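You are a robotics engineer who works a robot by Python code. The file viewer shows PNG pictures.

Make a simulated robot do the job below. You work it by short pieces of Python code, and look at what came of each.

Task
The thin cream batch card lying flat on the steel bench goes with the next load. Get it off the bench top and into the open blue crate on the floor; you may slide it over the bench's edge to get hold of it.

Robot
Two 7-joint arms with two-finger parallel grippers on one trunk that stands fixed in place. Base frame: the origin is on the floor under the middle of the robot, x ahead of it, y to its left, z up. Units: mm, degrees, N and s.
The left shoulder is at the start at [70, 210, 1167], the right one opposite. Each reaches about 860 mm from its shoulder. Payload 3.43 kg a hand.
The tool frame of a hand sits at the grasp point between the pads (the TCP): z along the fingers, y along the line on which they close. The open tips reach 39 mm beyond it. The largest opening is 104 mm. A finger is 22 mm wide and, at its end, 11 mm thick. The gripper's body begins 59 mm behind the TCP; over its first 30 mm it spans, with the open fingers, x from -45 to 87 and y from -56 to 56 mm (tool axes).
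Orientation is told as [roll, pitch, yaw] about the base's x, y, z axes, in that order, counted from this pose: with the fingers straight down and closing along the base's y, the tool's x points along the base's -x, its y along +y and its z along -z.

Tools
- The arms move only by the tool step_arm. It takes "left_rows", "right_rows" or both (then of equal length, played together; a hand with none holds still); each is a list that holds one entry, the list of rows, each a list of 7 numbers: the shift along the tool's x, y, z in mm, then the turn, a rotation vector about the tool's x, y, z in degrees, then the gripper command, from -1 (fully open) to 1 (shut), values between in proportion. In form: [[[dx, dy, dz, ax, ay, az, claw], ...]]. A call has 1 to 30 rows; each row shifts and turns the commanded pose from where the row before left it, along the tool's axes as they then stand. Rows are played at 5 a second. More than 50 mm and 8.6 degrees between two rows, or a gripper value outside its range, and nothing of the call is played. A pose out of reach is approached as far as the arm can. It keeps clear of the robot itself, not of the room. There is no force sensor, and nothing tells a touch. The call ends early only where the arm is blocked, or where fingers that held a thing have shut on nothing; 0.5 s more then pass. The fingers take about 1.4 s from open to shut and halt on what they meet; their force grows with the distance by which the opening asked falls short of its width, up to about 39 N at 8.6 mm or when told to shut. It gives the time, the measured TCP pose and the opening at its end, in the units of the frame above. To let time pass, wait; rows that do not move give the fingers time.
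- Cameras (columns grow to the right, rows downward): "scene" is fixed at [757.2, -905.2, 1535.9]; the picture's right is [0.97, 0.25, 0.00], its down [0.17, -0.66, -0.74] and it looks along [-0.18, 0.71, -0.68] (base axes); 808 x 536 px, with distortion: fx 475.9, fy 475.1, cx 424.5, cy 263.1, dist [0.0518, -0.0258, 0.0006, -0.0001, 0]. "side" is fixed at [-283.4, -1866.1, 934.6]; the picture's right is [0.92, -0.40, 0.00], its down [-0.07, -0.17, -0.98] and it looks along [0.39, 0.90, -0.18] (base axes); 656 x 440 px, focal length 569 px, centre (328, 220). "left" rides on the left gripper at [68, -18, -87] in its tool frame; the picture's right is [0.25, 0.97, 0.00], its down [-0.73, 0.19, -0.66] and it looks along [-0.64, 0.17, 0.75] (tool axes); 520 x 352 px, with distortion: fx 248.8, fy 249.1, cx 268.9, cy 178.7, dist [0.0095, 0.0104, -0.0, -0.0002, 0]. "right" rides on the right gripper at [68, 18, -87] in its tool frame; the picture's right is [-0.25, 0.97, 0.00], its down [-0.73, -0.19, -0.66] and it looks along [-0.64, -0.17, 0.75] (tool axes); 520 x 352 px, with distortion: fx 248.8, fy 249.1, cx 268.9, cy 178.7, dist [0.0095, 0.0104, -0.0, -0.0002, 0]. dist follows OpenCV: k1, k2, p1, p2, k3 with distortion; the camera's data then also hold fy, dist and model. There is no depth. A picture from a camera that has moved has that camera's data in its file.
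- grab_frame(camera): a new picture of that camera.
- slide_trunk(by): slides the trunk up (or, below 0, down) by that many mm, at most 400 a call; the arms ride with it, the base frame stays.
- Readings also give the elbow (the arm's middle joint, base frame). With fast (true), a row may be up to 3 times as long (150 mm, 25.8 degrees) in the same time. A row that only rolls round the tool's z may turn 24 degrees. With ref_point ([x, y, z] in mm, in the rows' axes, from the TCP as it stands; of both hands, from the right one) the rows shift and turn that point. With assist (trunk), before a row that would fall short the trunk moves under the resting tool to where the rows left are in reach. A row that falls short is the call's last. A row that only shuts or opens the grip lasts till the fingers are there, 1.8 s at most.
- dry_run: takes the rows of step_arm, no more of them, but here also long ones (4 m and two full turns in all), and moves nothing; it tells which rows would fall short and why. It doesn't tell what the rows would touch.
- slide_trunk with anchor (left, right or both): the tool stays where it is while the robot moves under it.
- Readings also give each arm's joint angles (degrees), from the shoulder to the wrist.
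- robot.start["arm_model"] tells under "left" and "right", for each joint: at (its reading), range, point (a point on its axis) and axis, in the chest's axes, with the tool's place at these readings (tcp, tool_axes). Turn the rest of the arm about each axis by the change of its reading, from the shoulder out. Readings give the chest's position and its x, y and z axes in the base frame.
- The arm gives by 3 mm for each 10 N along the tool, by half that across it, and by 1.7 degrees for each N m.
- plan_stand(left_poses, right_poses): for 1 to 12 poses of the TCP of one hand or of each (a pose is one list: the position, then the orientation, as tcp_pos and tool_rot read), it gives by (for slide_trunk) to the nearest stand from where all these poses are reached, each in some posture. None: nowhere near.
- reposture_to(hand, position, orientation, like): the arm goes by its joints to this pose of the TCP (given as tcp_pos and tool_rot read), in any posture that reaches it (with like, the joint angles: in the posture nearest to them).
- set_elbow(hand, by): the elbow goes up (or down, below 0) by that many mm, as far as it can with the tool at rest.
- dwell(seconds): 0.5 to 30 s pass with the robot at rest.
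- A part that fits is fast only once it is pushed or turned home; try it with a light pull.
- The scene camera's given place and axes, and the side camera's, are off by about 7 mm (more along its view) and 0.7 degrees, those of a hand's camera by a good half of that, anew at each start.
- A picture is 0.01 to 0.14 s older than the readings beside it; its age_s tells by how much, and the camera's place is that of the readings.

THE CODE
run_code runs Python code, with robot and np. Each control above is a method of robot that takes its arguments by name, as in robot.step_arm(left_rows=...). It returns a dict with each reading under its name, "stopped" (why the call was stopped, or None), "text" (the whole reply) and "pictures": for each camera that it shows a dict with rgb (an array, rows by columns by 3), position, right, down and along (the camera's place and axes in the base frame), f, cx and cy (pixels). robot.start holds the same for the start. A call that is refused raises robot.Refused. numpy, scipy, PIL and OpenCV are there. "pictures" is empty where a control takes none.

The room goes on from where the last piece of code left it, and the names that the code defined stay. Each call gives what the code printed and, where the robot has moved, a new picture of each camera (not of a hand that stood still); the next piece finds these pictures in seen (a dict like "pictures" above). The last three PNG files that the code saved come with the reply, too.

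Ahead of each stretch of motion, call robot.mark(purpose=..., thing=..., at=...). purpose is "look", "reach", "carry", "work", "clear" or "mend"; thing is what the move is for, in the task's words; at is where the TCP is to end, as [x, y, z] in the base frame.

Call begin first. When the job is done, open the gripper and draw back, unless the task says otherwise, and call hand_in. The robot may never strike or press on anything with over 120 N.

Request:
begin()

```text
The code runs in /workdir/runs/start0.
clock: 0.0
left_tcp_pos: [559.2, 120.7, 1189.4]
left_tool_rot: [0.2, 0.0, 0.0]
left_opening: 104.0
left_joint angles: [137.9, 2.7, -133.1, 63.2, -83.9, 58.8, 134.3]
left_elbow: [322.2, 201.6, 1416.4]
right_tcp_pos: [522.9, -333.8, 1122.0]
right_tool_rot: [0.0, 0.0, 0.0]
right_opening: 103.8
right_joint angles: [-40.1, 146.2, 43.6, 84.3, -81.6, 40.3, 126.6]
right_elbow: [284.8, -390.9, 1386.5]
trunk travel left (down, up): [-662.0, 278.0]
chest position: [4.5, -1.8, 1167.7]
chest axes: [[1.0, 0.0, -0.0042], [0.0, 1.0, 0.0011], [0.0042, -0.0011, 1.0]]
at 0 s; pictures: scene, right, left, side
```

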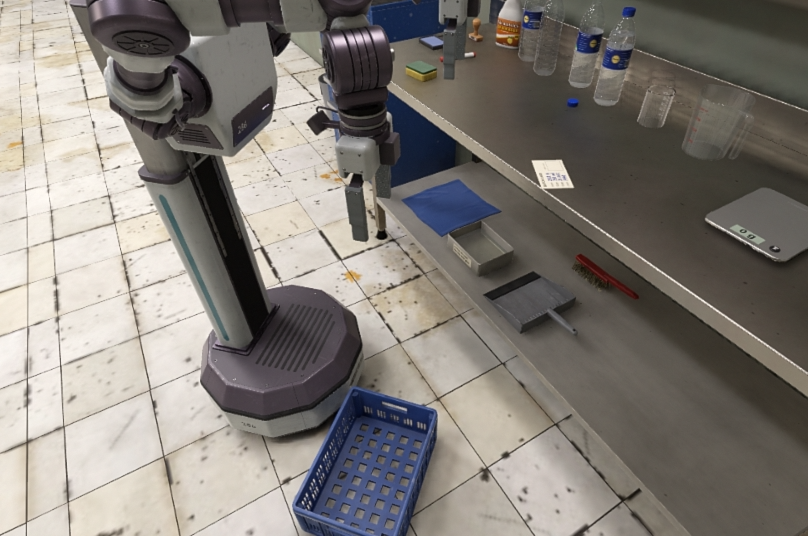

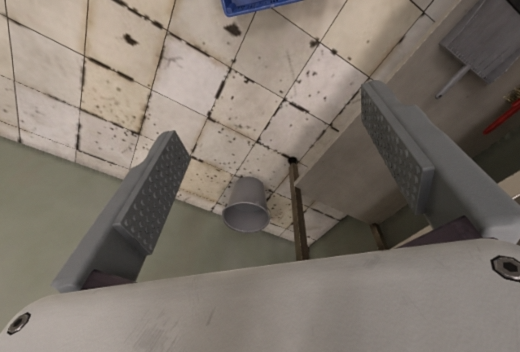

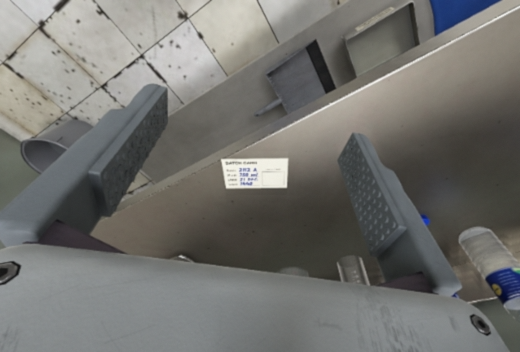

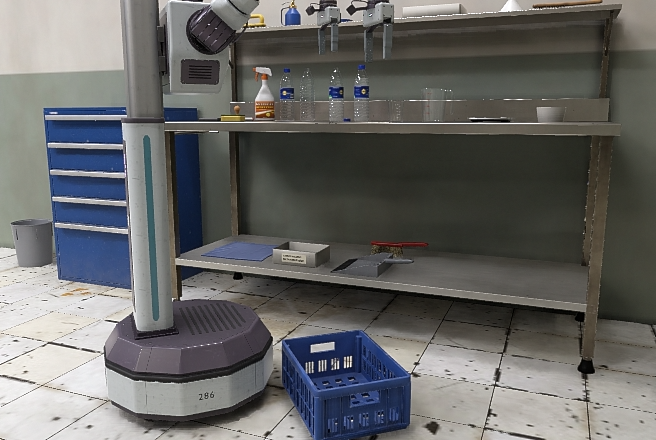

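```python
import cv2, json
from PIL import Image
S=robot.start
print(S.keys())
for k,p in S['pictures'].items():
    print(k,{a:(b if a!='rgb' else b.shape) for a,b in p.items()})
print(S['arm_model'])
def crop(p,box,sc,name):
    im=Image.fromarray(p['rgb']).crop(box); im=im.resize((im.width*sc,im.height*sc),Image.BICUBIC); im.save(name)
P=S['pictures']
crop(P['scene'],(500,130,620,220),8,'a.png')
crop(P['left'],(200,130,320,220),8,'b.png')
crop(P['side'],(150,60,650,180),3,'c.png')
```

```text
dict_keys(['stopped', 'text', 'clock', 'left_tcp_pos', 'left_tool_rot', 'left_opening', 'left_joint angles', 'left_elbow', 'right_tcp_pos', 'right_tool_rot', 'right_opening', 'right_joint angles', 'right_elbow', 'trunk travel left (down, up)', 'chest position', 'chest axes', 'pictures', 'arm_model'])
scene {'position': array([ 757.2, -905.2, 1535.9]), 'right': array([0.9693, 0.2458, 0.    ]), 'down': array([ 0.1661, -0.6551, -0.737 ]), 'along': array([-0.1812,  0.7144, -0.6759]), 'f': 475.9, 'cx': 424.5, 'cy': 263.1, 'fy': 475.1, 'dist': array([ 0.0518, -0.0258,  0.0006, -0.0001,  0.    ]), 'model': 'radial', 'age_s': 0.019, 'rgb': (536, 808, 3)}
right {'position': array([ 454.1, -315.6, 1209.6]), 'right': array([ 2.517e-01,  9.678e-01, -1.000e-04]), 'down': array([ 0.7296, -0.1896,  0.6571]), 'along': array([ 0.6358, -0.1654, -0.7539]), 'f': 248.8, 'cx': 268.9, 'cy': 178.7, 'fy': 249.1, 'dist': array([ 0.0095,  0.0104, -0.    , -0.0002,  0.    ]), 'model': 'radial', 'age_s': 0.014, 'rgb': (352, 520, 3)}
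left {'position': array([ 491.7,  101.1, 1275.7]), 'right': array([-0.2514,  0.9679,  0.0016]), 'down': array([0.7303, 0.1885, 0.6566]), 'along': array([ 0.6352,  0.1663, -0.7542]), 'f': 248.8, 'cx': 268.9, 'cy': 178.7, 'fy': 249.1, 'dist': array([ 0.0095,  0.0104, -0.    , -0.0002,  0.    ]), 'model': 'radial', 'age_s': 0.019, 'rgb': (352, 520, 3)}
side {'position': array([ -283.4, -1866.1,   934.6]), 'right': array([ 0.9173, -0.3983,  0.    ]), 'down': array([-0.0725, -0.1671, -0.9833]), 'along': array([ 0.3916,  0.9019, -0.1821]), 'f': 569.3, 'cx': 328.0, 'cy': 220.0, 'age_s': 0.032, 'rgb': (440, 656, 3)}
{'left': {'at': [137.87, 2.73, -133.14, 63.18, -83.89, 58.76, 134.25], 'range': [[-66.0, 170.0], [-23.0, 147.0], [-147.0, 147.0], [2.0, 144.0], [-84.0, 84.0], [-115.0, 115.0], [-172.0, 172.0]], 'point': [[65.0, 140.1, 0.4], [65.0, 210.8, 0.3], [136.1, 215.9, 79.5], [318.0, 205.9, 251.3], [501.9, 76.8, 266.6], [547.4, 123.1, 227.6], [547.9, 123.0, 172.6]], 'axis': [[0.0, -1.0, 0.0011], [-0.7444, 0.0007, 0.6677], [-0.6669, -0.0484, -0.7435], [0.5215, 0.6824, -0.5122], [-0.355, -0.3723, -0.8575], [-0.716, 0.6981, -0.0067], [-0.0083, 0.0011, 1.0]], 'slides': [False, False, False, False, False, False, False], 'tcp': [549.1, 122.9, 28.1], 'tool_axes': [[-1.0, 0.0004, -0.0083], [0.0004, 1.0, -0.0011], [0.0083, -0.0011, -1.0]]}, 'right': {'at': [-40.08, 146.16, 43.61, 84.28, -81.6, 40.34, 126.6], 'range': [[-66.0, 170.0], [-23.0, 147.0], [-147.0, 147.0], [2.0, 144.0], [-84.0, 84.0], [-115.0, 115.0], [-172.0, 172.0]], 'point': [[65.0, -137.6, 0.7], [65.0, -208.3, 0.7], [121.7, -267.5, 68.8], [278.3, -388.4, 222.3], [481.8, -292.1, 218.6], [511.6, -331.6, 161.2], [512.0, -331.6, 106.2]], 'axis': [[0.0, -1.0, 0.0011], [-0.7679, 0.0007, 0.6406], [0.5321, -0.5562, 0.6384], [-0.2713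, 0.6023, 0.7508], [0.4496, -0.6104, 0.6521], [0.8023, 0.5969, 0.0057], [0.0083, -0.0016, -1.0]], 'slides': [False, False, False, False, False, False, False], 'tcp': [513.2, -331.9, -38.3], 'tool_axes': [[-1.0, -0.0008, -0.0083], [-0.0008, 1.0, -0.0016], [0.0083, -0.0016, -1.0]]}}
at 0 s; pictures: a.png, b.png, c.png
```

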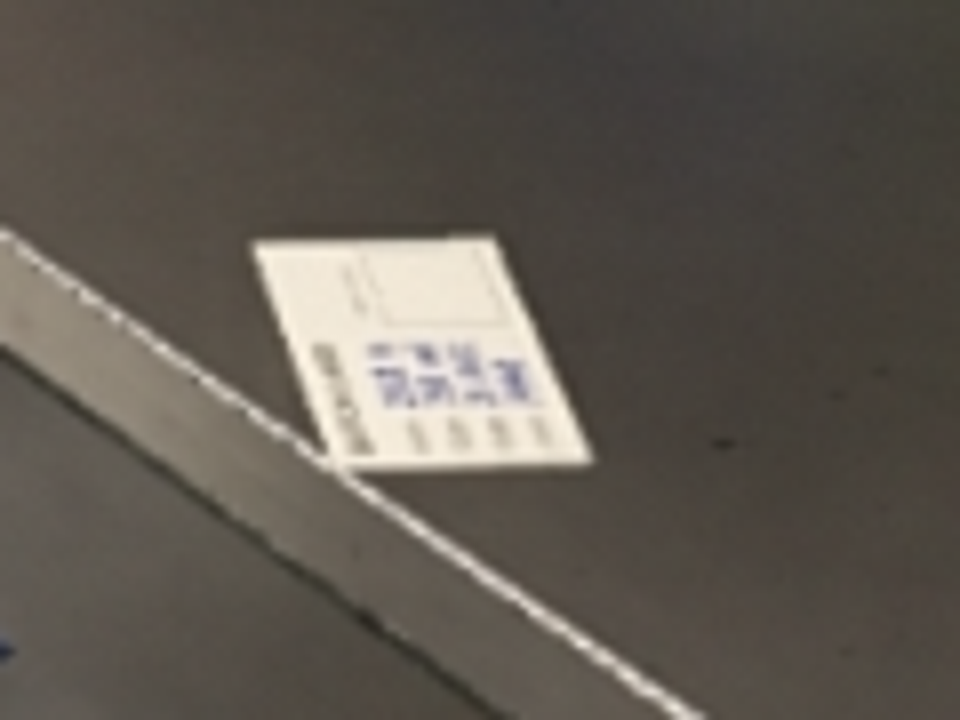

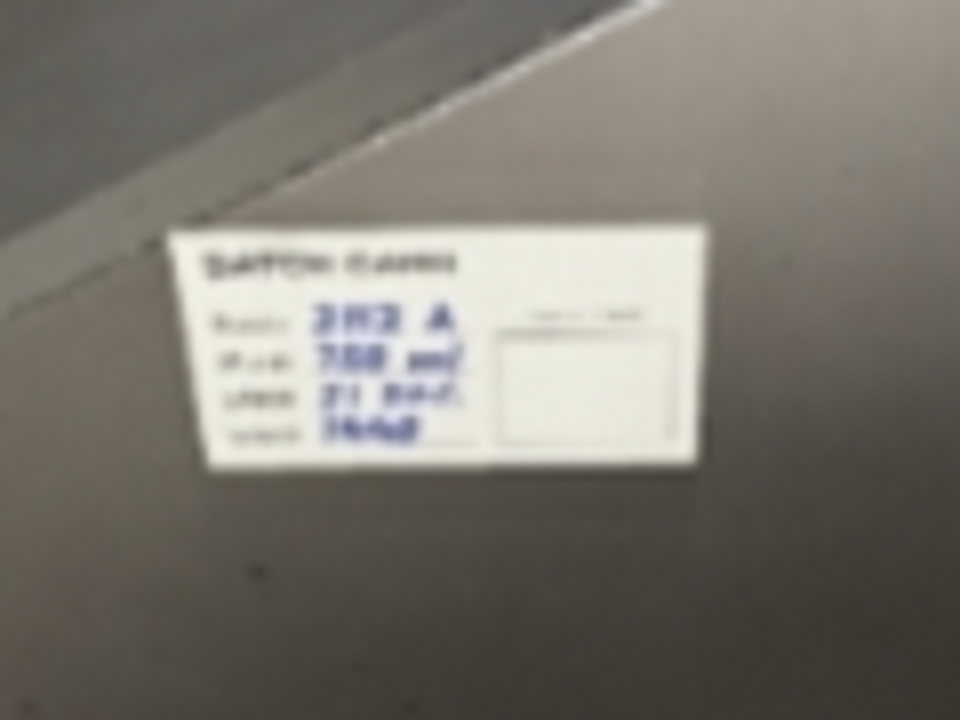

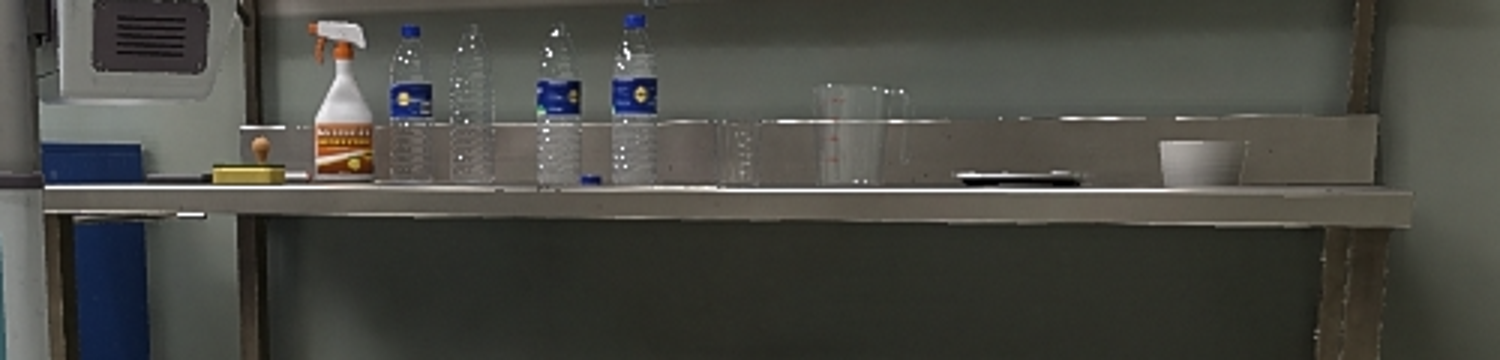

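```python
np.set_printoptions(precision=1,suppress=True)
def ray(p,u,v):
    if 'dist' in p:
        K=np.array([[p['f'],0,p['cx']],[0,p['fy'],p['cy']],[0,0,1]])
        x,y=cv2.undistortPoints(np.array([[[u,v]]],float),K,np.array(p['dist']))[0,0]
    else: x,y=(u-p['cx'])/p['f'],(v-p['cy'])/p['f']
    d=x*np.array(p['right'])+y*np.array(p['down'])+np.array(p['along'])
    return np.array(p['position'],float),d/np.linalg.norm(d)
def proj(p,X):
    X=np.atleast_2d(X)-p['position']
    c=np.stack([X@p['right'],X@p['down'],X@p['along']],1)
    K=np.array([[p['f'],0,p['cx']],[0,p.get('fy',p['f']),p['cy']],[0,0,1]])
    return cv2.projectPoints(c,np.zeros(3),np.zeros(3),K,np.array(p.get('dist',np.zeros(5)),float))[0][:,0]
def onz(p,u,v,z):
    o,d=ray(p,u,v); return o+d*(z-o[2])/d[2]
def tri(rs):
    A=sum(np.eye(3)-np.outer(d,d) for o,d in rs); b=sum((np.eye(3)-np.outer(d,d))@o for o,d in rs)
    X=np.linalg.solve(A,b); return X,[np.linalg.norm(np.cross(X-o,d)) for o,d in rs]
sc=np.array([(250,241),(494,235),(595,463),(337,470)])/8+[500,130]-.5
lf=np.array([(708,225),(697,465),(209,469),(167,230)])/8+[200,130]-.5
C=[]
for a,b in zip(sc,lf):
    X,e=tri([ray(P['scene'],*a),ray(P['left'],*b)]);print(X,e);C.append(X)
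C=np.array(C); print([np.linalg.norm(C[i]-C[i-1]) for i in range(4)])
for z in (880,890,900,910):
    print(z)
    for k,pts in (('scene',sc),('left',lf)):
        Q=np.array([onz(P[k],*a,z) for a in pts]);print(k,Q[:,:2].ravel(),np.array([np.linalg.norm(Q[i]-Q[i-1]) for i in range(4)]))
crop(P['scene'],(270,360,470,536),5,'a.png')
crop(P['side'],(260,310,440,440),6,'b.png')
crop(P['scene'],(0,0,808,536),2,'c.png')
```

```text
[751.9 206.8 902.7] [np.float64(4.31355309881843), np.float64(4.313553098818578)]
[826.7 227.6 902.5] [np.float64(4.9975081420745315), np.float64(4.997508142074628)]
[861.4 105.4 900.5] [np.float64(4.825195679719415), np.float64(4.825195679719812)]
[787.8  85.  899.9] [np.float64(4.924900383373592), np.float64(4.924900383373814)]
[np.float64(126.95147363808663), np.float64(77.63374157934828), np.float64(127.0048547297705), np.float64(76.35297086983977)]
880
scene [755.  252.8 832.9 275.8 868.6 144.8 792.7 122.2] [136.   81.3 135.8  79.2]
left [762.5 210.9 840.2 232.2 874.9 103.9 797.3  82.6] [132.9  80.6 132.9  80.5]
890
scene [755.  235.2 831.8 257.8 867.  128.8 792.2 106.5] [133.9  80.  133.7  78. ]
left [755.7 208.1 831.4 228.9 865.2 103.8 789.6  83. ] [129.6  78.5 129.5  78.4]
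900
scene [755.  217.5 830.6 239.8 865.3 112.8 791.6  90.8] [131.9  78.8 131.6  76.8]
left [748.8 205.3 822.6 225.6 855.5 103.8 781.8  83.5] [126.2  76.5 126.2  76.4]
910
scene [755.1 199.9 829.4 221.8 863.6  96.8 791.1  75.2] [129.8  77.6 129.6  75.6]
left [742.  202.6 813.8 222.2 845.8 103.7 774.1  84. ] [122.9  74.5 122.8  74.4]
at 0 s; pictures: a.png, b.png, c.png
```

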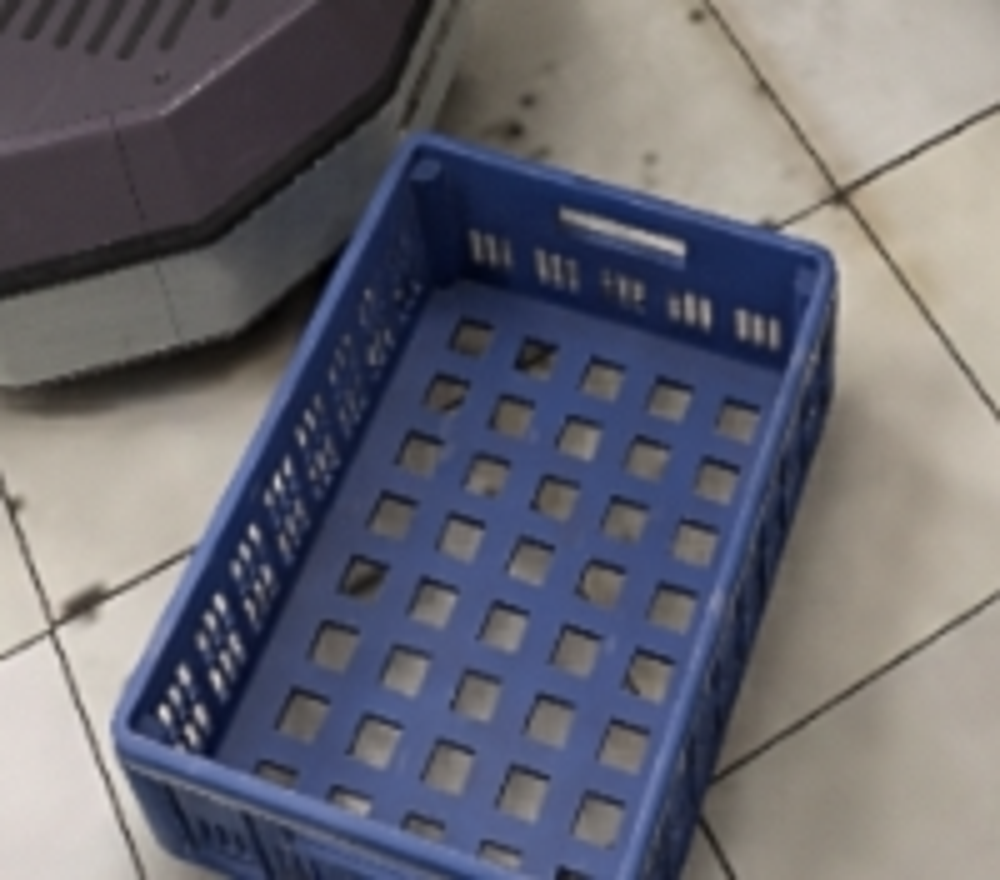

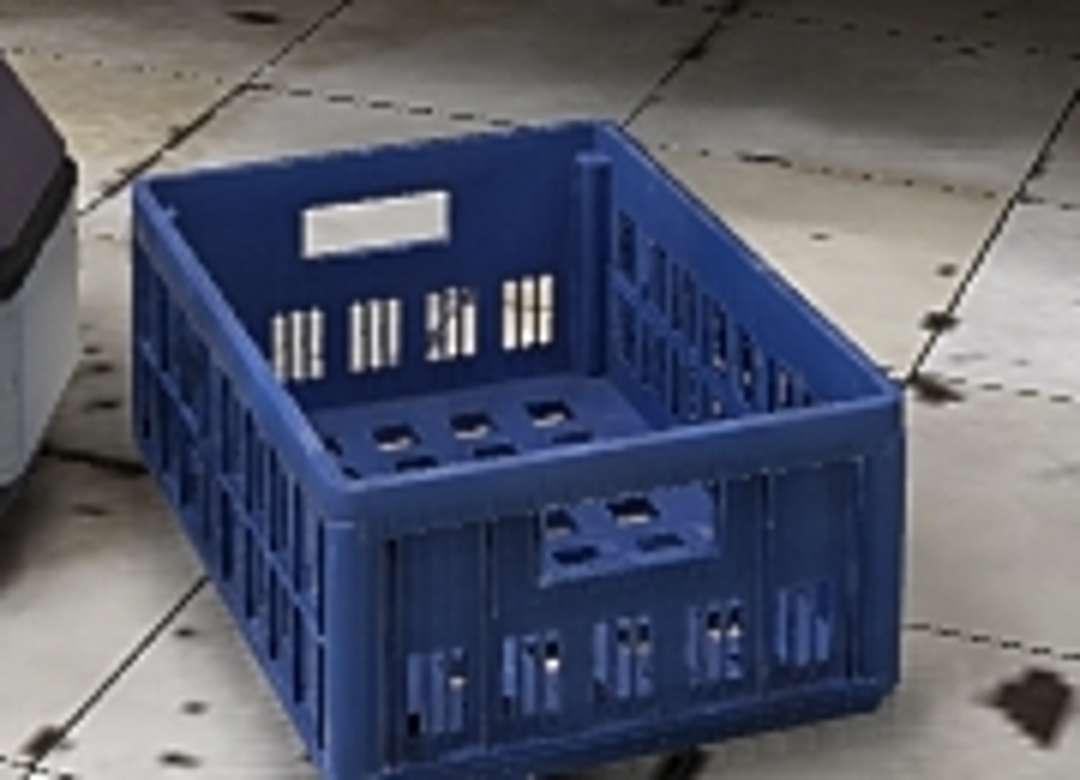

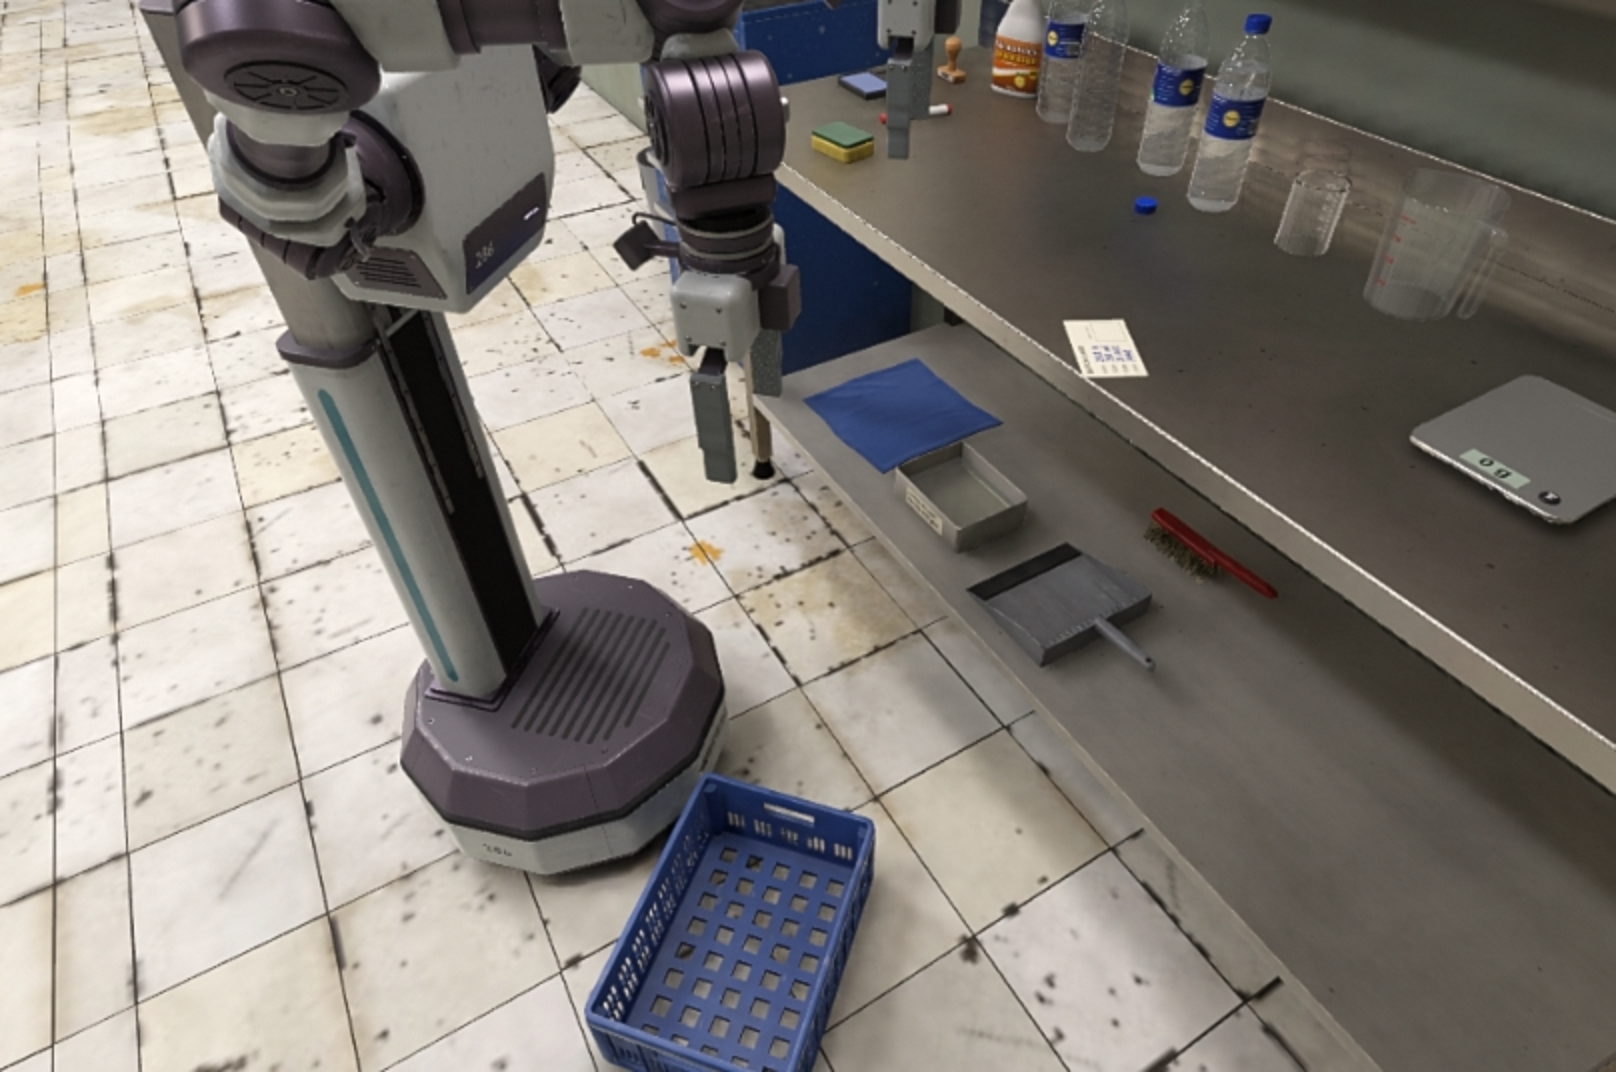

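```python
scC=np.array([(415,135),(835,250),(112,728)])/5+[270,360]-.5
sdC=np.array([(135,180),(612,120),(335,495)])/6+[260,310]-.5
for a,b in zip(scC,sdC):
    print(tri([ray(P['scene'],*a),ray(P['side'],*b)]))
for z in (170,180): print(onz(P['side'],905/6+260,388/6+310,z))
# edge
for uv in [(780/2,163/2),(1085/2,377/2),(1616/2,778/2)]:
    print('scene',onz(P['scene'],uv[0]-.5,uv[1]-.5,903))
for uv in [(200,130+318/8),(200+660/8,130),(430,57)]:
    print('left',onz(P['left'],uv[0]-.5,uv[1]-.5,900))
crop(P['left'],(0,0,520,352),3,'a.png')
crop(P['right'],(0,0,520,352),3,'b.png')
crop(P['side'],(280,0,420,80),8,'c.png')
```

```text
(array([ 309.4, -105.3,  173.1]), [np.float64(0.8594837784438893), np.float64(0.8594837784437896)])
(array([ 600.7, -123.4,  173.2]), [np.float64(4.623899155337648), np.float64(4.6238991553376705)])
(array([ 278.4, -486.7,  165. ]), [np.float64(1.849205903436377), np.float64(1.8492059034362758)])
[ 576.7 -507.   170. ]
[ 565.5 -524.8  180. ]
scene [252.4 609.5 903. ]
scene [792.3  87.4 903. ]
scene [1213.3 -364.9  903. ]
left [818.3  47.8 900. ]
left [694.8 177.6 900. ]
left [533.7 344.1 900. ]
at 0 s; pictures: a.png, b.png, c.png
```

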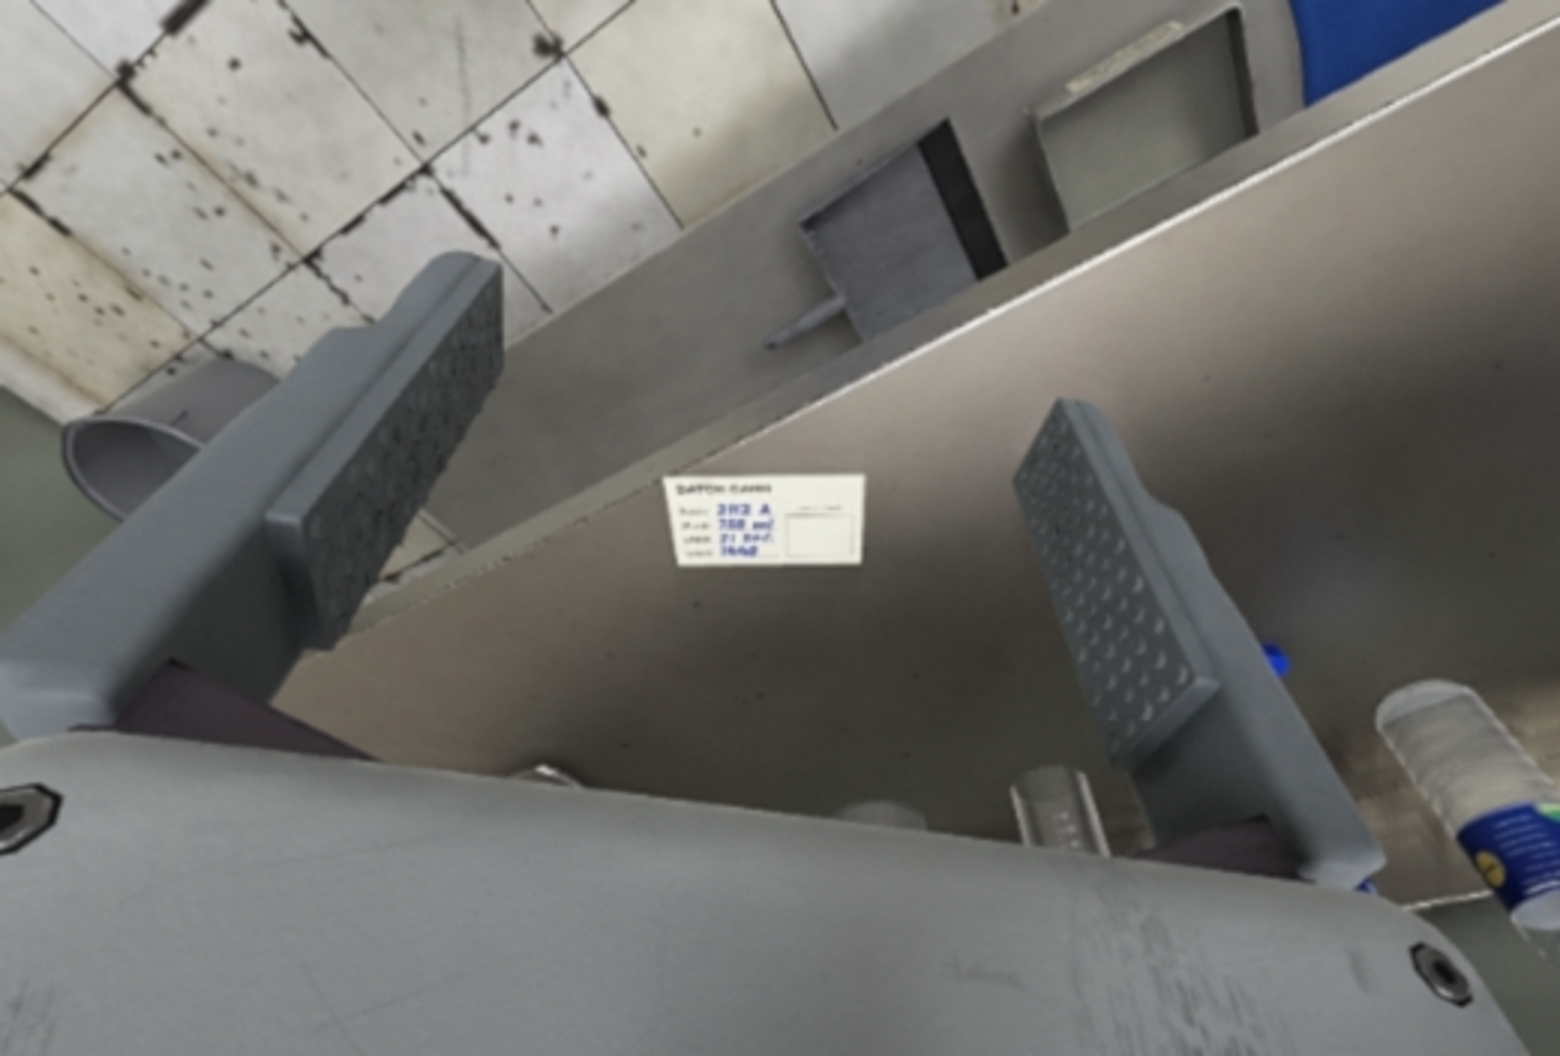

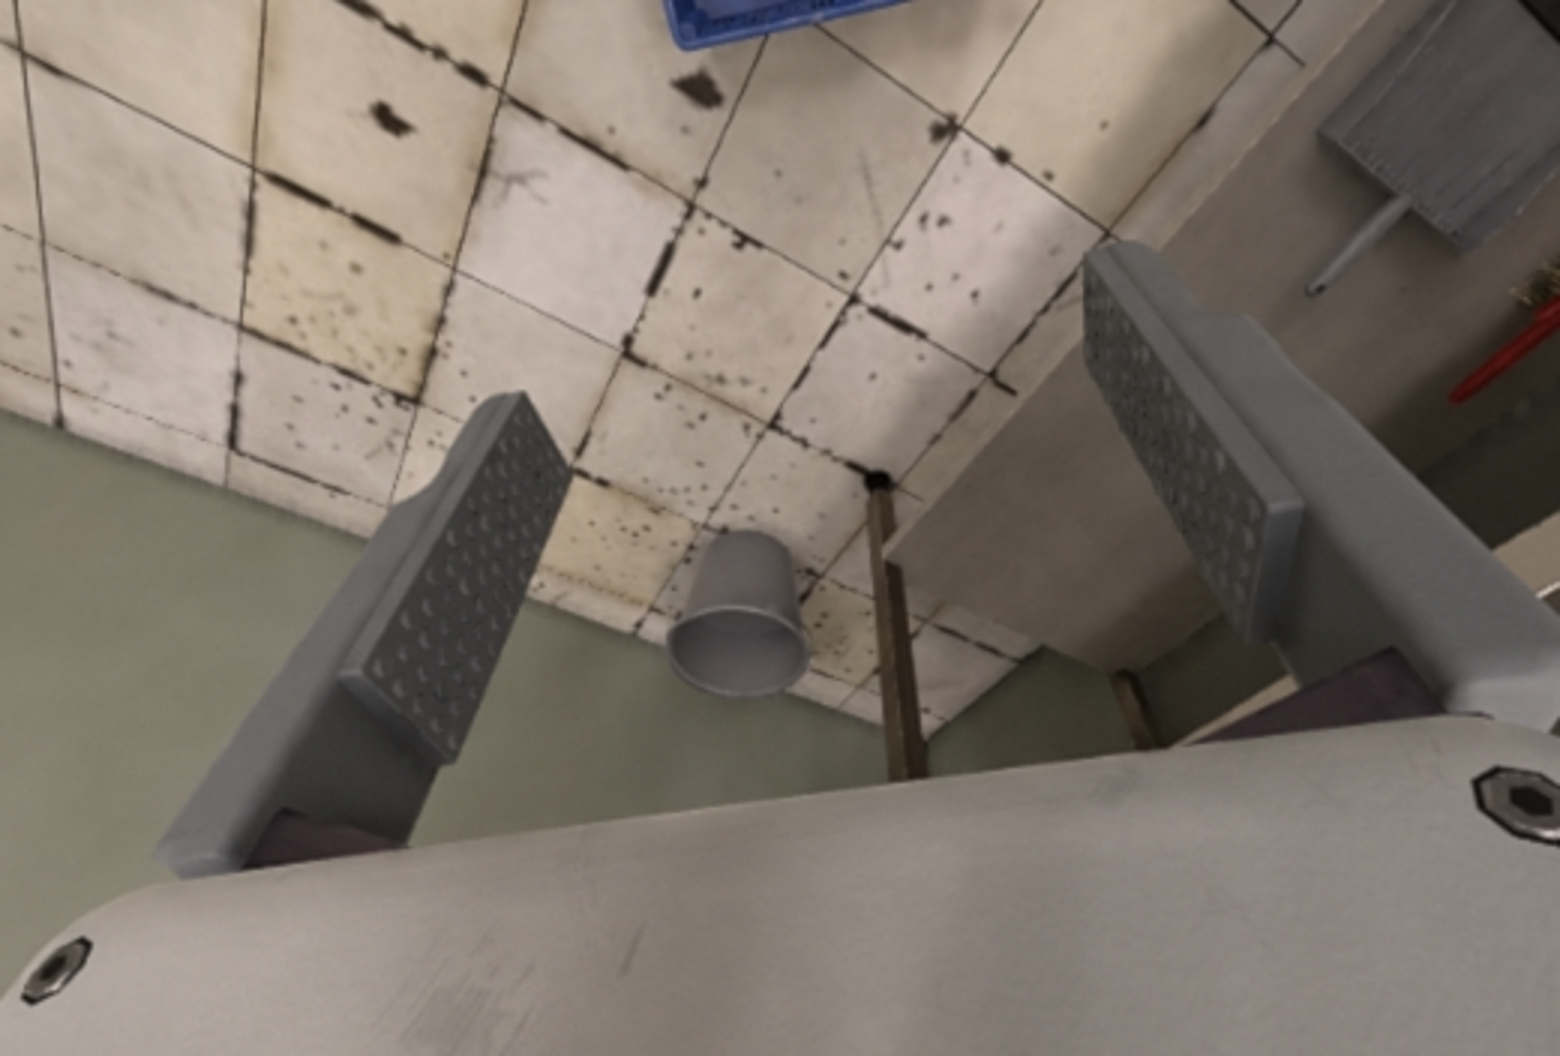

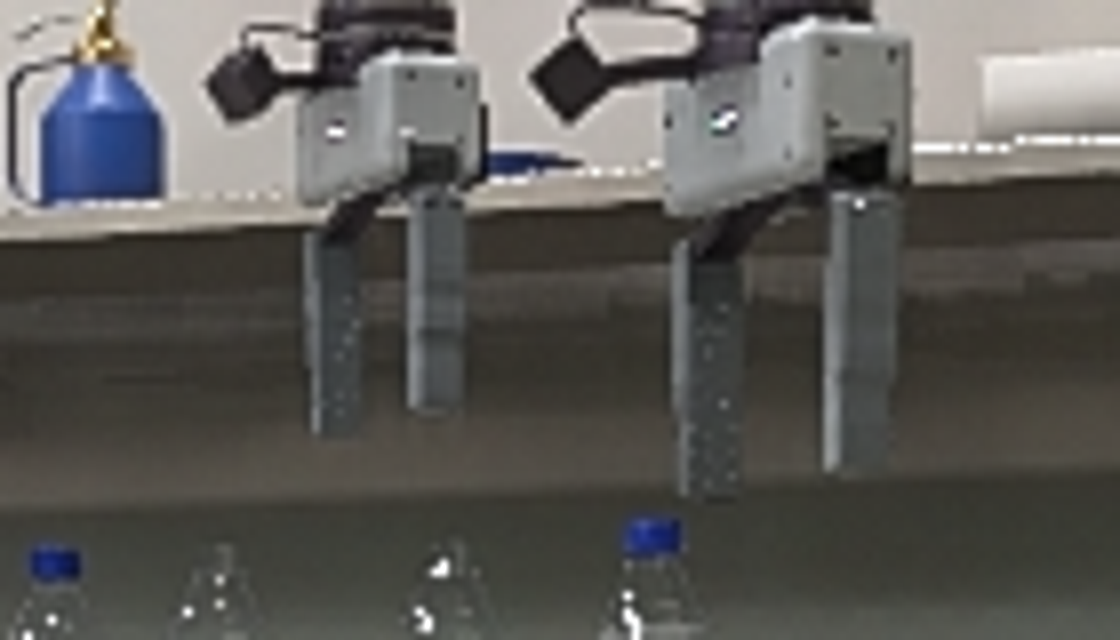

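```python
from scipy.spatial.transform import Rotation as Rot, Slerp
from scipy.optimize import least_squares
R0=np.diag([-1.,1,-1])
def R_of(rpy): return Rot.from_euler('xyz',rpy,degrees=True).as_matrix()@R0
def rpy_of(R): return Rot.from_matrix(R@R0).as_euler('xyz',degrees=True)
UP=np.array([0,0,1.])
def Rhand(az,tilt,s=1):
    h=np.array([np.cos(np.radians(az)),np.sin(np.radians(az)),0]);t=np.radians(tilt)
    z=h*np.cos(t)-UP*np.sin(t); y=s*(h*np.sin(t)+UP*np.cos(t)); return np.stack([np.cross(y,z),y,z],1)
def fk(q,hand='right',st=S,dz=0):
    m=S['arm_model'][hand]; R=np.eye(3);t=np.zeros(3);pts=[]
    for i in range(7):
        a=np.array(m['axis'][i]);a=a/np.linalg.norm(a);p=np.array(m['point'][i]);pts.append(R@p+t)
        Ri=Rot.from_rotvec(a*np.radians(q[i]-m['at'][i])).as_matrix()
        t=R@(p-Ri@p)+t;R=R@Ri
    A=np.array(st['chest axes']).T;c=np.array(st['chest position'])+[0,0,dz]
    return A@(R@np.array(m['tcp'])+t)+c, A@R@np.array(m['tool_axes']).T, np.array(pts)@A.T+c
print(fk(S['right_joint angles']))
rng=np.array(S['arm_model']['right']['range'])
def ik(p,R,q0,dz=0,w=.05,st=S):
    def f(q):
        a,B,_=fk(q,dz=dz,st=st); return np.r_[a-p,Rot.from_matrix(B.T@R).as_rotvec()*200,w*(q-q0)]
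    r=least_squares(f,np.clip(q0,rng[:,0]+1.1,rng[:,1]-1.1),bounds=(rng[:,0]+1,rng[:,1]-1)); return r.x,np.linalg.norm(r.fun[:6])
def rows_of(p,R,poses):
    rows=[]
    for p1,R1,g in poses:
        rows.append([*map(float,R.T@(p1-p)),*map(float,Rot.from_matrix(R.T@R1).as_rotvec(degrees=True)),float(g)]);p,R=p1,R1
    return rows
AZ=43.8
n=np.array([np.cos(np.radians(AZ)),np.sin(np.radians(AZ)),0]);tt=np.array([n[1],-n[0],0]);E=623.6
def B(d,t,z): return n*(E+d)+tt*t+UP*z
p0=np.array(S['right_tcp_pos']);Rs=R_of(S['right_tool_rot'])
for s in (1,-1):
    Rp=Rhand(AZ,30,s);tip=np.array([0,52*s,39.])
    way=[(B(0,455,965)-Rp@tip,Rp,-1),(B(68,455,900)-Rp@tip,Rp,-1),(B(22,455,900)-Rp@tip,Rp,-1),(B(-47,472,901),Rhand(AZ,0,s),-1)]
    print(s,robot.dry_run(right_rows=[rows_of(p0,Rs,way)])['text'])
    q=np.array(S['right_joint angles']);pp,RR=p0,Rs
    for p1,R1,g in way:
        sl=Slerp([0,1],Rot.from_matrix([RR,R1]))
        for u in np.linspace(0,1,9)[1:]:
            q,e=ik(pp+(p1-pp)*u,sl(u).as_matrix(),q)
        print(p1,q,round(e,1),fk(q)[2][3:6].ravel());pp,RR=p1,R1
```

```text
(array([ 517.6, -333.6, 1126.7]), array([[-1., -0.,  0.],
       [-0.,  1., -0.],
       [-0., -0., -1.]]), array([[  69.5, -139.4, 1168. ],
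       [  69.5, -210.1, 1167.9],
       [ 126.5, -269.3, 1235.7],
       [ 283.9, -390.2, 1388.4],
       [ 487.3, -293.8, 1383.8],
       [ 516.9, -333.3, 1326.2],
       [ 517. , -333.3, 1271.2]]))
1 right hand would fall short: row 1, 2, 3, 4 (row 1: joint 1, 2, 7 at its end (1 is at the shoulder); short by 243.0 mm and 38.0 degrees; another posture of the arm reaches the last pose; with assist the robot looks for a place from which the rows are in reach)
[721.9  61.8 939.5] [-65.  146.   40.4 107.3   9.6 -13.2 171. ] 204.0 [ 356.  -392.3 1276.1  472.2 -252.  1143.8  503.4 -193.3 1107.4]
[771.  108.9 874.5] [-65.  146.   40.4 105.9   6.9 -10.5 171. ] 285.9 [ 356.  -392.4 1276.1  476.9 -254.8 1145.   509.6 -198.7 1105.9]
[737.8  77.1 874.5] [-65.  146.   37.6 107.6   9.2 -11.9 171. ] 250.1 [ 355.9 -393.3 1274.9  469.6 -259.6 1134.   500.3 -202.9 1094.1]
[742.9  58.4 901. ] [-65.  146.   33.7 108.4  23.  -16.1 171. ] 240.3 [ 355.5 -394.7 1273.5  464.2 -269.5 1121.1  495.1 -206.3 1092.9]
-1 right hand would fall short: row 1, 2, 3, 4 (row 1: joint 1, 2 at its end (1 is at the shoulder); short by 300.0 mm and 88.0 degrees; another posture of the arm reaches the last pose; with assist the robot looks for a place from which the rows are in reach)
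[721.9  61.8 939.5] [-65.  146.   46.6 105.2  -1.1  -9.6  22.8] 174.0 [ 356.3 -390.4 1278.7  481.3 -239.6 1167.6  514.5 -185.4 1126.4]
[771.  108.9 874.5] [-65.  146.   44.4 104.8  -0.1  -8.7  22.5] 265.1 [ 356.2 -391.  1277.8  482.3 -245.9 1160.4  515.9 -192.7 1118.3]
[737.8  77.1 874.5] [-65.  146.   42.6 106.    0.6  -9.5  22.2] 227.0 [ 356.2 -391.6 1277.   477.4 -248.5 1152.4  509.5 -195.5 1108.7]
[742.9  58.4 901. ] [-65.  146.   38.5 105.9  14.1 -14.5  18.4] 223.2 [ 355.9 -393.  1275.3  475.9 -260.2 1138.6  509.  -200.6 1105.6]
at 0 s; pictures: scene, side
```

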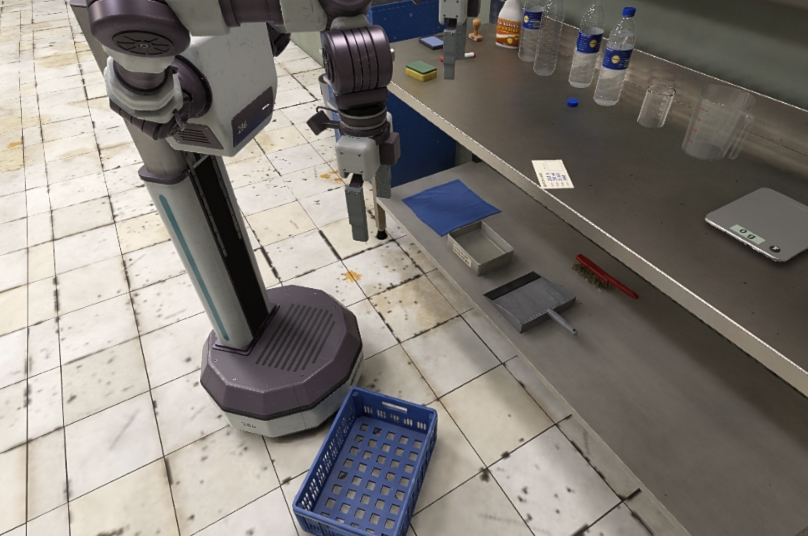

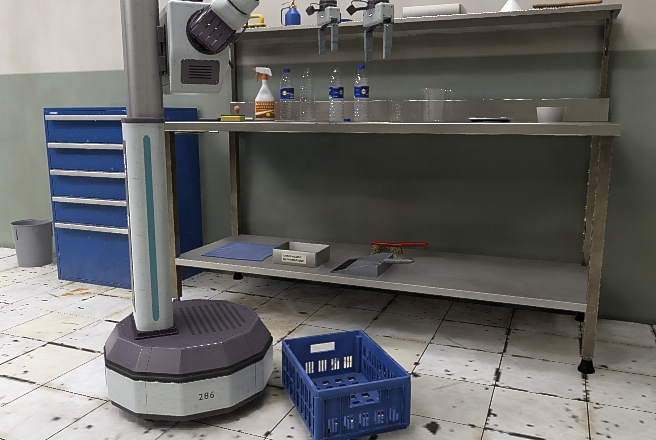

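```python
import time
def ik(p,R,q0,dz=0,w=.05,st=S,hand='right',m=1):
    def f(q):
        a,B_,_=fk(q,hand,dz=dz,st=st); return np.r_[a-p,Rot.from_matrix(B_.T@R).as_rotvec()*200,w*(q-q0)]
    r=least_squares(f,np.clip(q0,rng[:,0]+m+.1,rng[:,1]-m-.1),bounds=(rng[:,0]+m,rng[:,1]-m),max_nfev=40); return r.x,np.linalg.norm(r.fun[:6])
rg=np.random.default_rng(0)
t0=time.time()
def sols(p,R,dz=0,hand='right',N=12):
    out=[]
    for i in range(N):
        q,e=ik(p,R,rg.uniform(rng[:,0],rng[:,1]),dz,w=.01,hand=hand,m=3)
        if e<1.5: out.append(q)
    for q in sorted(out,key=lambda q:q[0]): print('   ',q,'elbow',fk(q,hand,dz=dz)[2][3])
s=1;Rp=Rhand(AZ,30,s);tip=np.array([0,52*s,39.])
for dz in (0,-150):
  for nm,p,R in (('press',B(68,455,900)-Rp@tip,Rp),('grasp',B(-47,472,901),Rhand(AZ,0,s))):
    print(nm,dz);sols(p,R,dz)
for az in (-94,0,86):
    print('crate',az);sols(np.array([440,-305,90.]),Rhand(az,50),-550)
print(time.time()-t0)
```

```text
press 0
    [  79.3   -3.5 -114.5   36.3   -6.4    5.4 -169. ] elbow [ 413.9 -161.  1090.2]
    [  79.3   -3.5 -114.5   36.3   -6.4    5.4 -169. ] elbow [ 413.9 -161.1 1090.2]
    [  79.3   -3.5 -114.5   36.3   -6.4    5.4 -169. ] elbow [ 413.9 -161.1 1090.2]
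    [  79.3   -3.5 -114.5   36.3   -6.4    5.4 -169. ] elbow [ 413.9 -161.1 1090.2]
    [  84.7   -8.  -144.    36.1    8.4    5.  -140.6] elbow [ 415.1 -143.3 1111.6]
grasp 0
    [ 40.8  -6.7  -5.4  50.6 -35.4  -2.4  89.8] elbow [ 322.7 -165.6  921. ]
    [ 41.7  -1.6 -19.9  52.8 -27.1   2.7 102.1] elbow [ 327.  -190.1  922.3]
    [ 42.5 -17.4  26.1  45.9 -47.1 -17.9  64.7] elbow [ 321.2 -116.8  933.4]
    [ 43.6 -20.   34.7  45.1 -48.7 -22.9  58.2] elbow [ 322.  -104.9  939.3]
    [ 60.9  12.  -90.7  54.   21.2   5.2 161.3] elbow [ 378.3 -254.1  995.4]
    [  72.7    7.3 -128.2   48.6   40.8   -7.6 -169. ] elbow [ 403.2 -231.9 1044.5]
    [  72.7    7.3 -128.2   48.6   40.8   -7.6 -169. ] elbow [ 403.2 -231.9 1044.6]
press -150
    [ 69.4  -6.8 -24.7  44.4 -44.1 -36.  125.4] elbow [ 407.9 -155.6  920. ]
    [ 76.   -1.2 -48.3  44.7 -43.3 -21.6 146.2] elbow [ 418.5 -180.   951.6]
    [ 81.3   1.5 -65.8  46.4 -39.3 -12.5 160.8] elbow [ 423.1 -191.8  976.5]
    [ 83.2   2.2 -71.6  47.2 -37.3  -9.8 165.6] elbow [ 424.1 -194.7  985.2]
    [  99.5    0.8 -119.8   52.8  -12.5    4.5 -153.4] elbow [ 422.7 -189.1 1061.5]
grasp -150
    [ 45.9  -9.2  -1.1  70.7 -40.5 -24.7 102.7] elbow [ 342.4 -152.6  795.9]
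    [ 52.1   7.8 -34.5  73.5 -22.8 -13.  129.2] elbow [ 364.4 -241.2  820.1]
    [ 73.1  20.  -83.8  74.6   6.6  -9.1 164.5] elbow [ 399.7 -303.2  921.1]
    [  91.7   16.  -122.8   72.9   27.9  -15.3 -169. ] elbow [ 418.3 -283.5 1011.6]
    [  91.7   16.  -122.8   72.9   27.9  -15.3 -169. ] elbow [ 418.3 -283.5 1011.6]
    [  99.8    9.  -144.    71.2   38.1  -22.3 -153.6] elbow [ 422.1 -248.1 1054.3]
crate -94
    [  73.     7.1 -144.    70.9  -71.4   -9.5  -10.3] elbow [ 401.5 -236.4  490.8]
crate 0
    [-13.2   9.9  12.7 102.4 -24.2 -47.8 108.5] elbow [  18.9 -277.5  271.6]
    [-12.    4.5  18.6 102.3 -27.  -49.1 102.7] elbow [  24.1 -247.4  266.4]
    [-11.4   2.2  21.2 102.2 -28.1 -49.7 100.1] elbow [  27.3 -234.8  264.9]
    [ -6.3  43.3 -29.9 103.   -3.9 -43.2 143.5] elbow [  66.2 -442.5  347.7]
    [ -3.4 -14.   42.  101.8 -34.9 -55.   79.5] elbow [  71.6 -144.   267.7]
    [  0.3  49.4 -43.2 103.1   0.9 -43.1 151.1] elbow [  93.1 -466.2  371.2]
    [  2.  -20.   52.  101.6 -36.6 -57.6  69.7] elbow [  99.9 -111.2  276.8]
    [ 27.5  57.6 -85.4 102.9  12.1 -44.2 169. ] elbow [ 171.2 -493.8  427.6]
    [  62.1   50.3 -137.8  102.4   24.3  -47.8 -169. ] elbow [ 273.1 -470.5  484.6]
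    [ 65.9 -20.  134.5 102.8  16.4 -70.2 -57. ] elbow [ 372.4 -109.1  459.4]
    [ 71.7 -10.9 144.  102.2  28.3 -67.9 -80.4] elbow [ 396.2 -160.4  484.2]
crate 86
    [ 37.3  49.4 -61.5  61.8 -59.1  20.   92.5] elbow [ 233.2 -462.5  426.7]
    [ 51.9  53.1 -95.9  68.5 -34.6  30.2 110.3] elbow [ 254.3 -476.   469. ]
    [  55.7   53.1 -104.1   69.6  -28.3   31.7  114.7] elbow [ 261.  -476.3  478.2]
    [  66.3   18.3  142.    50.7   81.    -2.3 -167.2] elbow [ 363.2 -339.6  463. ]
2.4511635303497314
at 0 s; pictures: none, as the robot has not moved
```

```python
def ik3(p,R,q0,j3,dz=0,st=S):
    def f(q):
        a,B_,_=fk(q,dz=dz,st=st); return np.r_[a-p,Rot.from_matrix(B_.T@R).as_rotvec()*200,q[2]-j3]
    r=least_squares(f,q0); return r.x,np.linalg.norm(r.fun)
pre=B(-30,465,975)-Rp@tip
for dz in (0,-60):
 for j3 in (-20,-40,-60):
  q=np.array([50,0,j3,55,-30,-10,130.])
  for nm,p,R in (('pre',pre,Rp),('press',B(68,455,900)-Rp@tip,Rp),('slid',B(22,455,900)-Rp@tip,Rp),('grasp',B(-47,472,901),Rhand(AZ,0,s))):
    q,e=ik3(p,R,q,j3,dz);print(dz,nm,q,round(e,1))
qpre,_=ik3(pre,Rp,np.array([50,0,-40,55,-30,-10,130.]),-40)
q0=np.array(S['right_joint angles'])
for u in np.linspace(0,1,11):
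    a,Rr,pts=fk(q0+(qpre-q0)*u);d=(pre-p0)/np.linalg.norm(pre-p0)
    print(round(u,1),a,'dev',round(np.linalg.norm(np.cross(a-p0,d))),'tip d',round((a+Rr[:,2]*39)@n-E),'elbow',pts[3],'wrist',pts[5])
print(pre,rpy_of(Rp))
```

```text
0 pre [ 49.6   3.5 -20.   73.8 -53.3 -41.6 131.5] 0.0
0 press [ 59.9 -10.8 -20.   28.9 -29.7 -23.3 101.2] 0.0
0 slid [ 48.9  -4.6 -20.   53.5 -36.  -33.5 109.1] 0.0
0 grasp [ 41.8  -1.5 -20.   52.8 -27.    2.8 102.1] 0.0
0 pre [ 56.4  12.5 -40.   75.3 -46.9 -31.2 146.7] 0.0
0 press [ 63.5  -7.4 -40.   28.6 -30.1 -14.  120.4] 0.0
0 slid [ 54.3   2.3 -40.   54.1 -33.9 -24.1 127.9] 0.0
0 grasp [ 45.1   4.9 -40.   55.  -13.7   7.2 119.3] 0.0
0 pre [ 65.1  18.6 -60.   76.9 -38.5 -23.1 160.3] 0.0
0 press [ 67.2  -4.8 -60.   30.2 -27.3  -6.2 139.1] 0.0
0 slid [ 61.    7.  -60.   55.4 -28.8 -16.4 145.2] 0.0
0 grasp [ 50.5   9.6 -60.   55.8   0.6   8.5 136.2] 0.0
-60 pre [ 56.6   4.  -20.   75.2 -61.8 -43.5 142.3] 0.0
-60 press [ 60.9  -9.2 -20.   39.9 -34.8 -32.4 109.2] 0.0
-60 slid [ 52.8  -3.6 -20.   59.4 -42.5 -39.4 118.3] 0.0
-60 grasp [ 42.9  -0.3 -20.   63.3 -28.   -6.5 108.5] 0.0
-60 pre [ 63.3  12.9 -40.   77.1 -54.4 -32.2 155.9] 0.0
-60 press [ 65.7  -4.4 -40.   39.5 -35.6 -21.8 128.5] 0.0
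-60 slid [ 58.9   3.9 -40.   60.  -40.3 -28.8 136.5] 0.0
-60 grasp [ 47.4   7.6 -40.   65.  -15.4  -1.8 124.6] 0.0
-60 pre [ 72.1  19.1 -60.   79.  -45.2 -23.2 168.3] 0.0
-60 press [ 70.9  -1.  -60.   40.8 -32.6 -12.5 146.5] 0.0
-60 slid [ 66.3   9.1 -60.   61.4 -34.8 -20.  152.9] 0.0
-60 grasp [ 54.1  13.2 -60.   65.7  -2.1   0.  140.3] 0.0
0.0 [ 517.6 -333.6 1126.7] dev 6 tip d -481 elbow [ 283.9 -390.2 1388.4] wrist [ 516.9 -333.3 1326.2]
0.1 [ 507.1 -446.2 1141.1] dev 43 tip d -560 elbow [ 219.7 -458.6 1374.6] wrist [ 468.6 -450.4 1336.8]
0.2 [ 481.6 -538.4 1121.1] dev 96 tip d -638 elbow [ 161.1 -512.6 1332.7] wrist [ 413.5 -545.8 1308.5]
0.3 [ 459.8 -598.  1067.7] dev 165 tip d -691 elbow [ 118.6 -548.7 1268. ] wrist [ 369.7 -610.  1245.3]
0.4 [ 457.2 -616.1  992. ] dev 239 tip d -702 elbow [ 100.  -564.6 1189.3] wrist [ 351.4 -636.4 1159.9]
0.5 [ 482.1 -589.   912.3] dev 299 tip d -662 elbow [ 108.7 -559.3 1108.1] wrist [ 365.2 -622.  1070.6]
0.6 [ 532.5 -518.   848.8] dev 327 tip d -574 elbow [ 143.3 -533.  1036.4] wrist [ 408.3 -567.6  996.8]
0.7 [ 597.4 -409.2  817.5] dev 311 tip d -448 elbow [ 197.8 -487.5  984.4] wrist [ 469.2 -477.8  954.1]
0.8 [ 659.6 -272.7  826.6] dev 247 tip d -306 elbow [ 262.2 -425.4  959.1] wrist [ 530.7 -360.5  951. ]
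0.9 [ 701.  -120.7  874.2] dev 139 tip d -169 elbow [ 324.9 -350.6  962.8] wrist [ 573.8 -226.   986.1]
1.0 [707.1  33.9 949.5] dev 0 tip d -56 elbow [ 374.6 -267.8  992.8] wrist [ 582.5  -85.8 1049.2]
[707.1  33.9 949.5] [ 60.   -0.  -46.2]
at 0 s; pictures: none, as the robot has not moved
```

```python
p1=np.array([660,-50,990.])
q1,e=ik3(p1,Rp,qpre,-35);print(q1,e)
robot.mark(purpose="reach",thing="batch card",at=[float(v) for v in B(68,455,900)-Rp@tip])
def show(r):
    print(r['stopped'],r['clock'],r['right_tcp_pos'],r['right_tool_rot'],r['right_opening'],r['right_joint angles'],'elbow',r['right_elbow'],'chest',r['chest position'],'L',r['left_tcp_pos'])
try:
    r=robot.reposture_to(hand='right',position=p1.tolist(),orientation=rpy_of(Rp).tolist(),like=q1.tolist());print(r['text'])
except robot.Refused as ex: print('refused',ex)
```

```text
[ 55.2  25.7 -35.   94.  -60.3 -29.4 162.2] 4.4183590481483323e-13
clock: 5.0
left_tcp_pos: [558.6, 119.9, 1190.2]
left_tool_rot: [0.2, 0.1, 0.0]
left_opening: 104.0
left_joint angles: [137.7, 2.7, -132.8, 62.7, -84.7, 58.5, 133.6]
left_elbow: [326.1, 201.9, 1415.4]
right_tcp_pos: [660.3, -50.5, 989.4]
right_tool_rot: [60.1, 0.1, -46.1]
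right_opening: 103.8
right_joint angles: [54.9, 26.0, -34.4, 95.6, -61.1, -29.9, 163.2]
right_elbow: [352.1, -350.7, 997.9]
trunk travel left (down, up): [-662.0, 278.0]
chest position: [4.3, -0.9, 1166.4]
chest axes: [[1.0, 0.0, -0.0045], [0.0, 1.0, 0.0006], [0.0045, -0.0006, 1.0]]
at 5 s; pictures: scene, right, side
```

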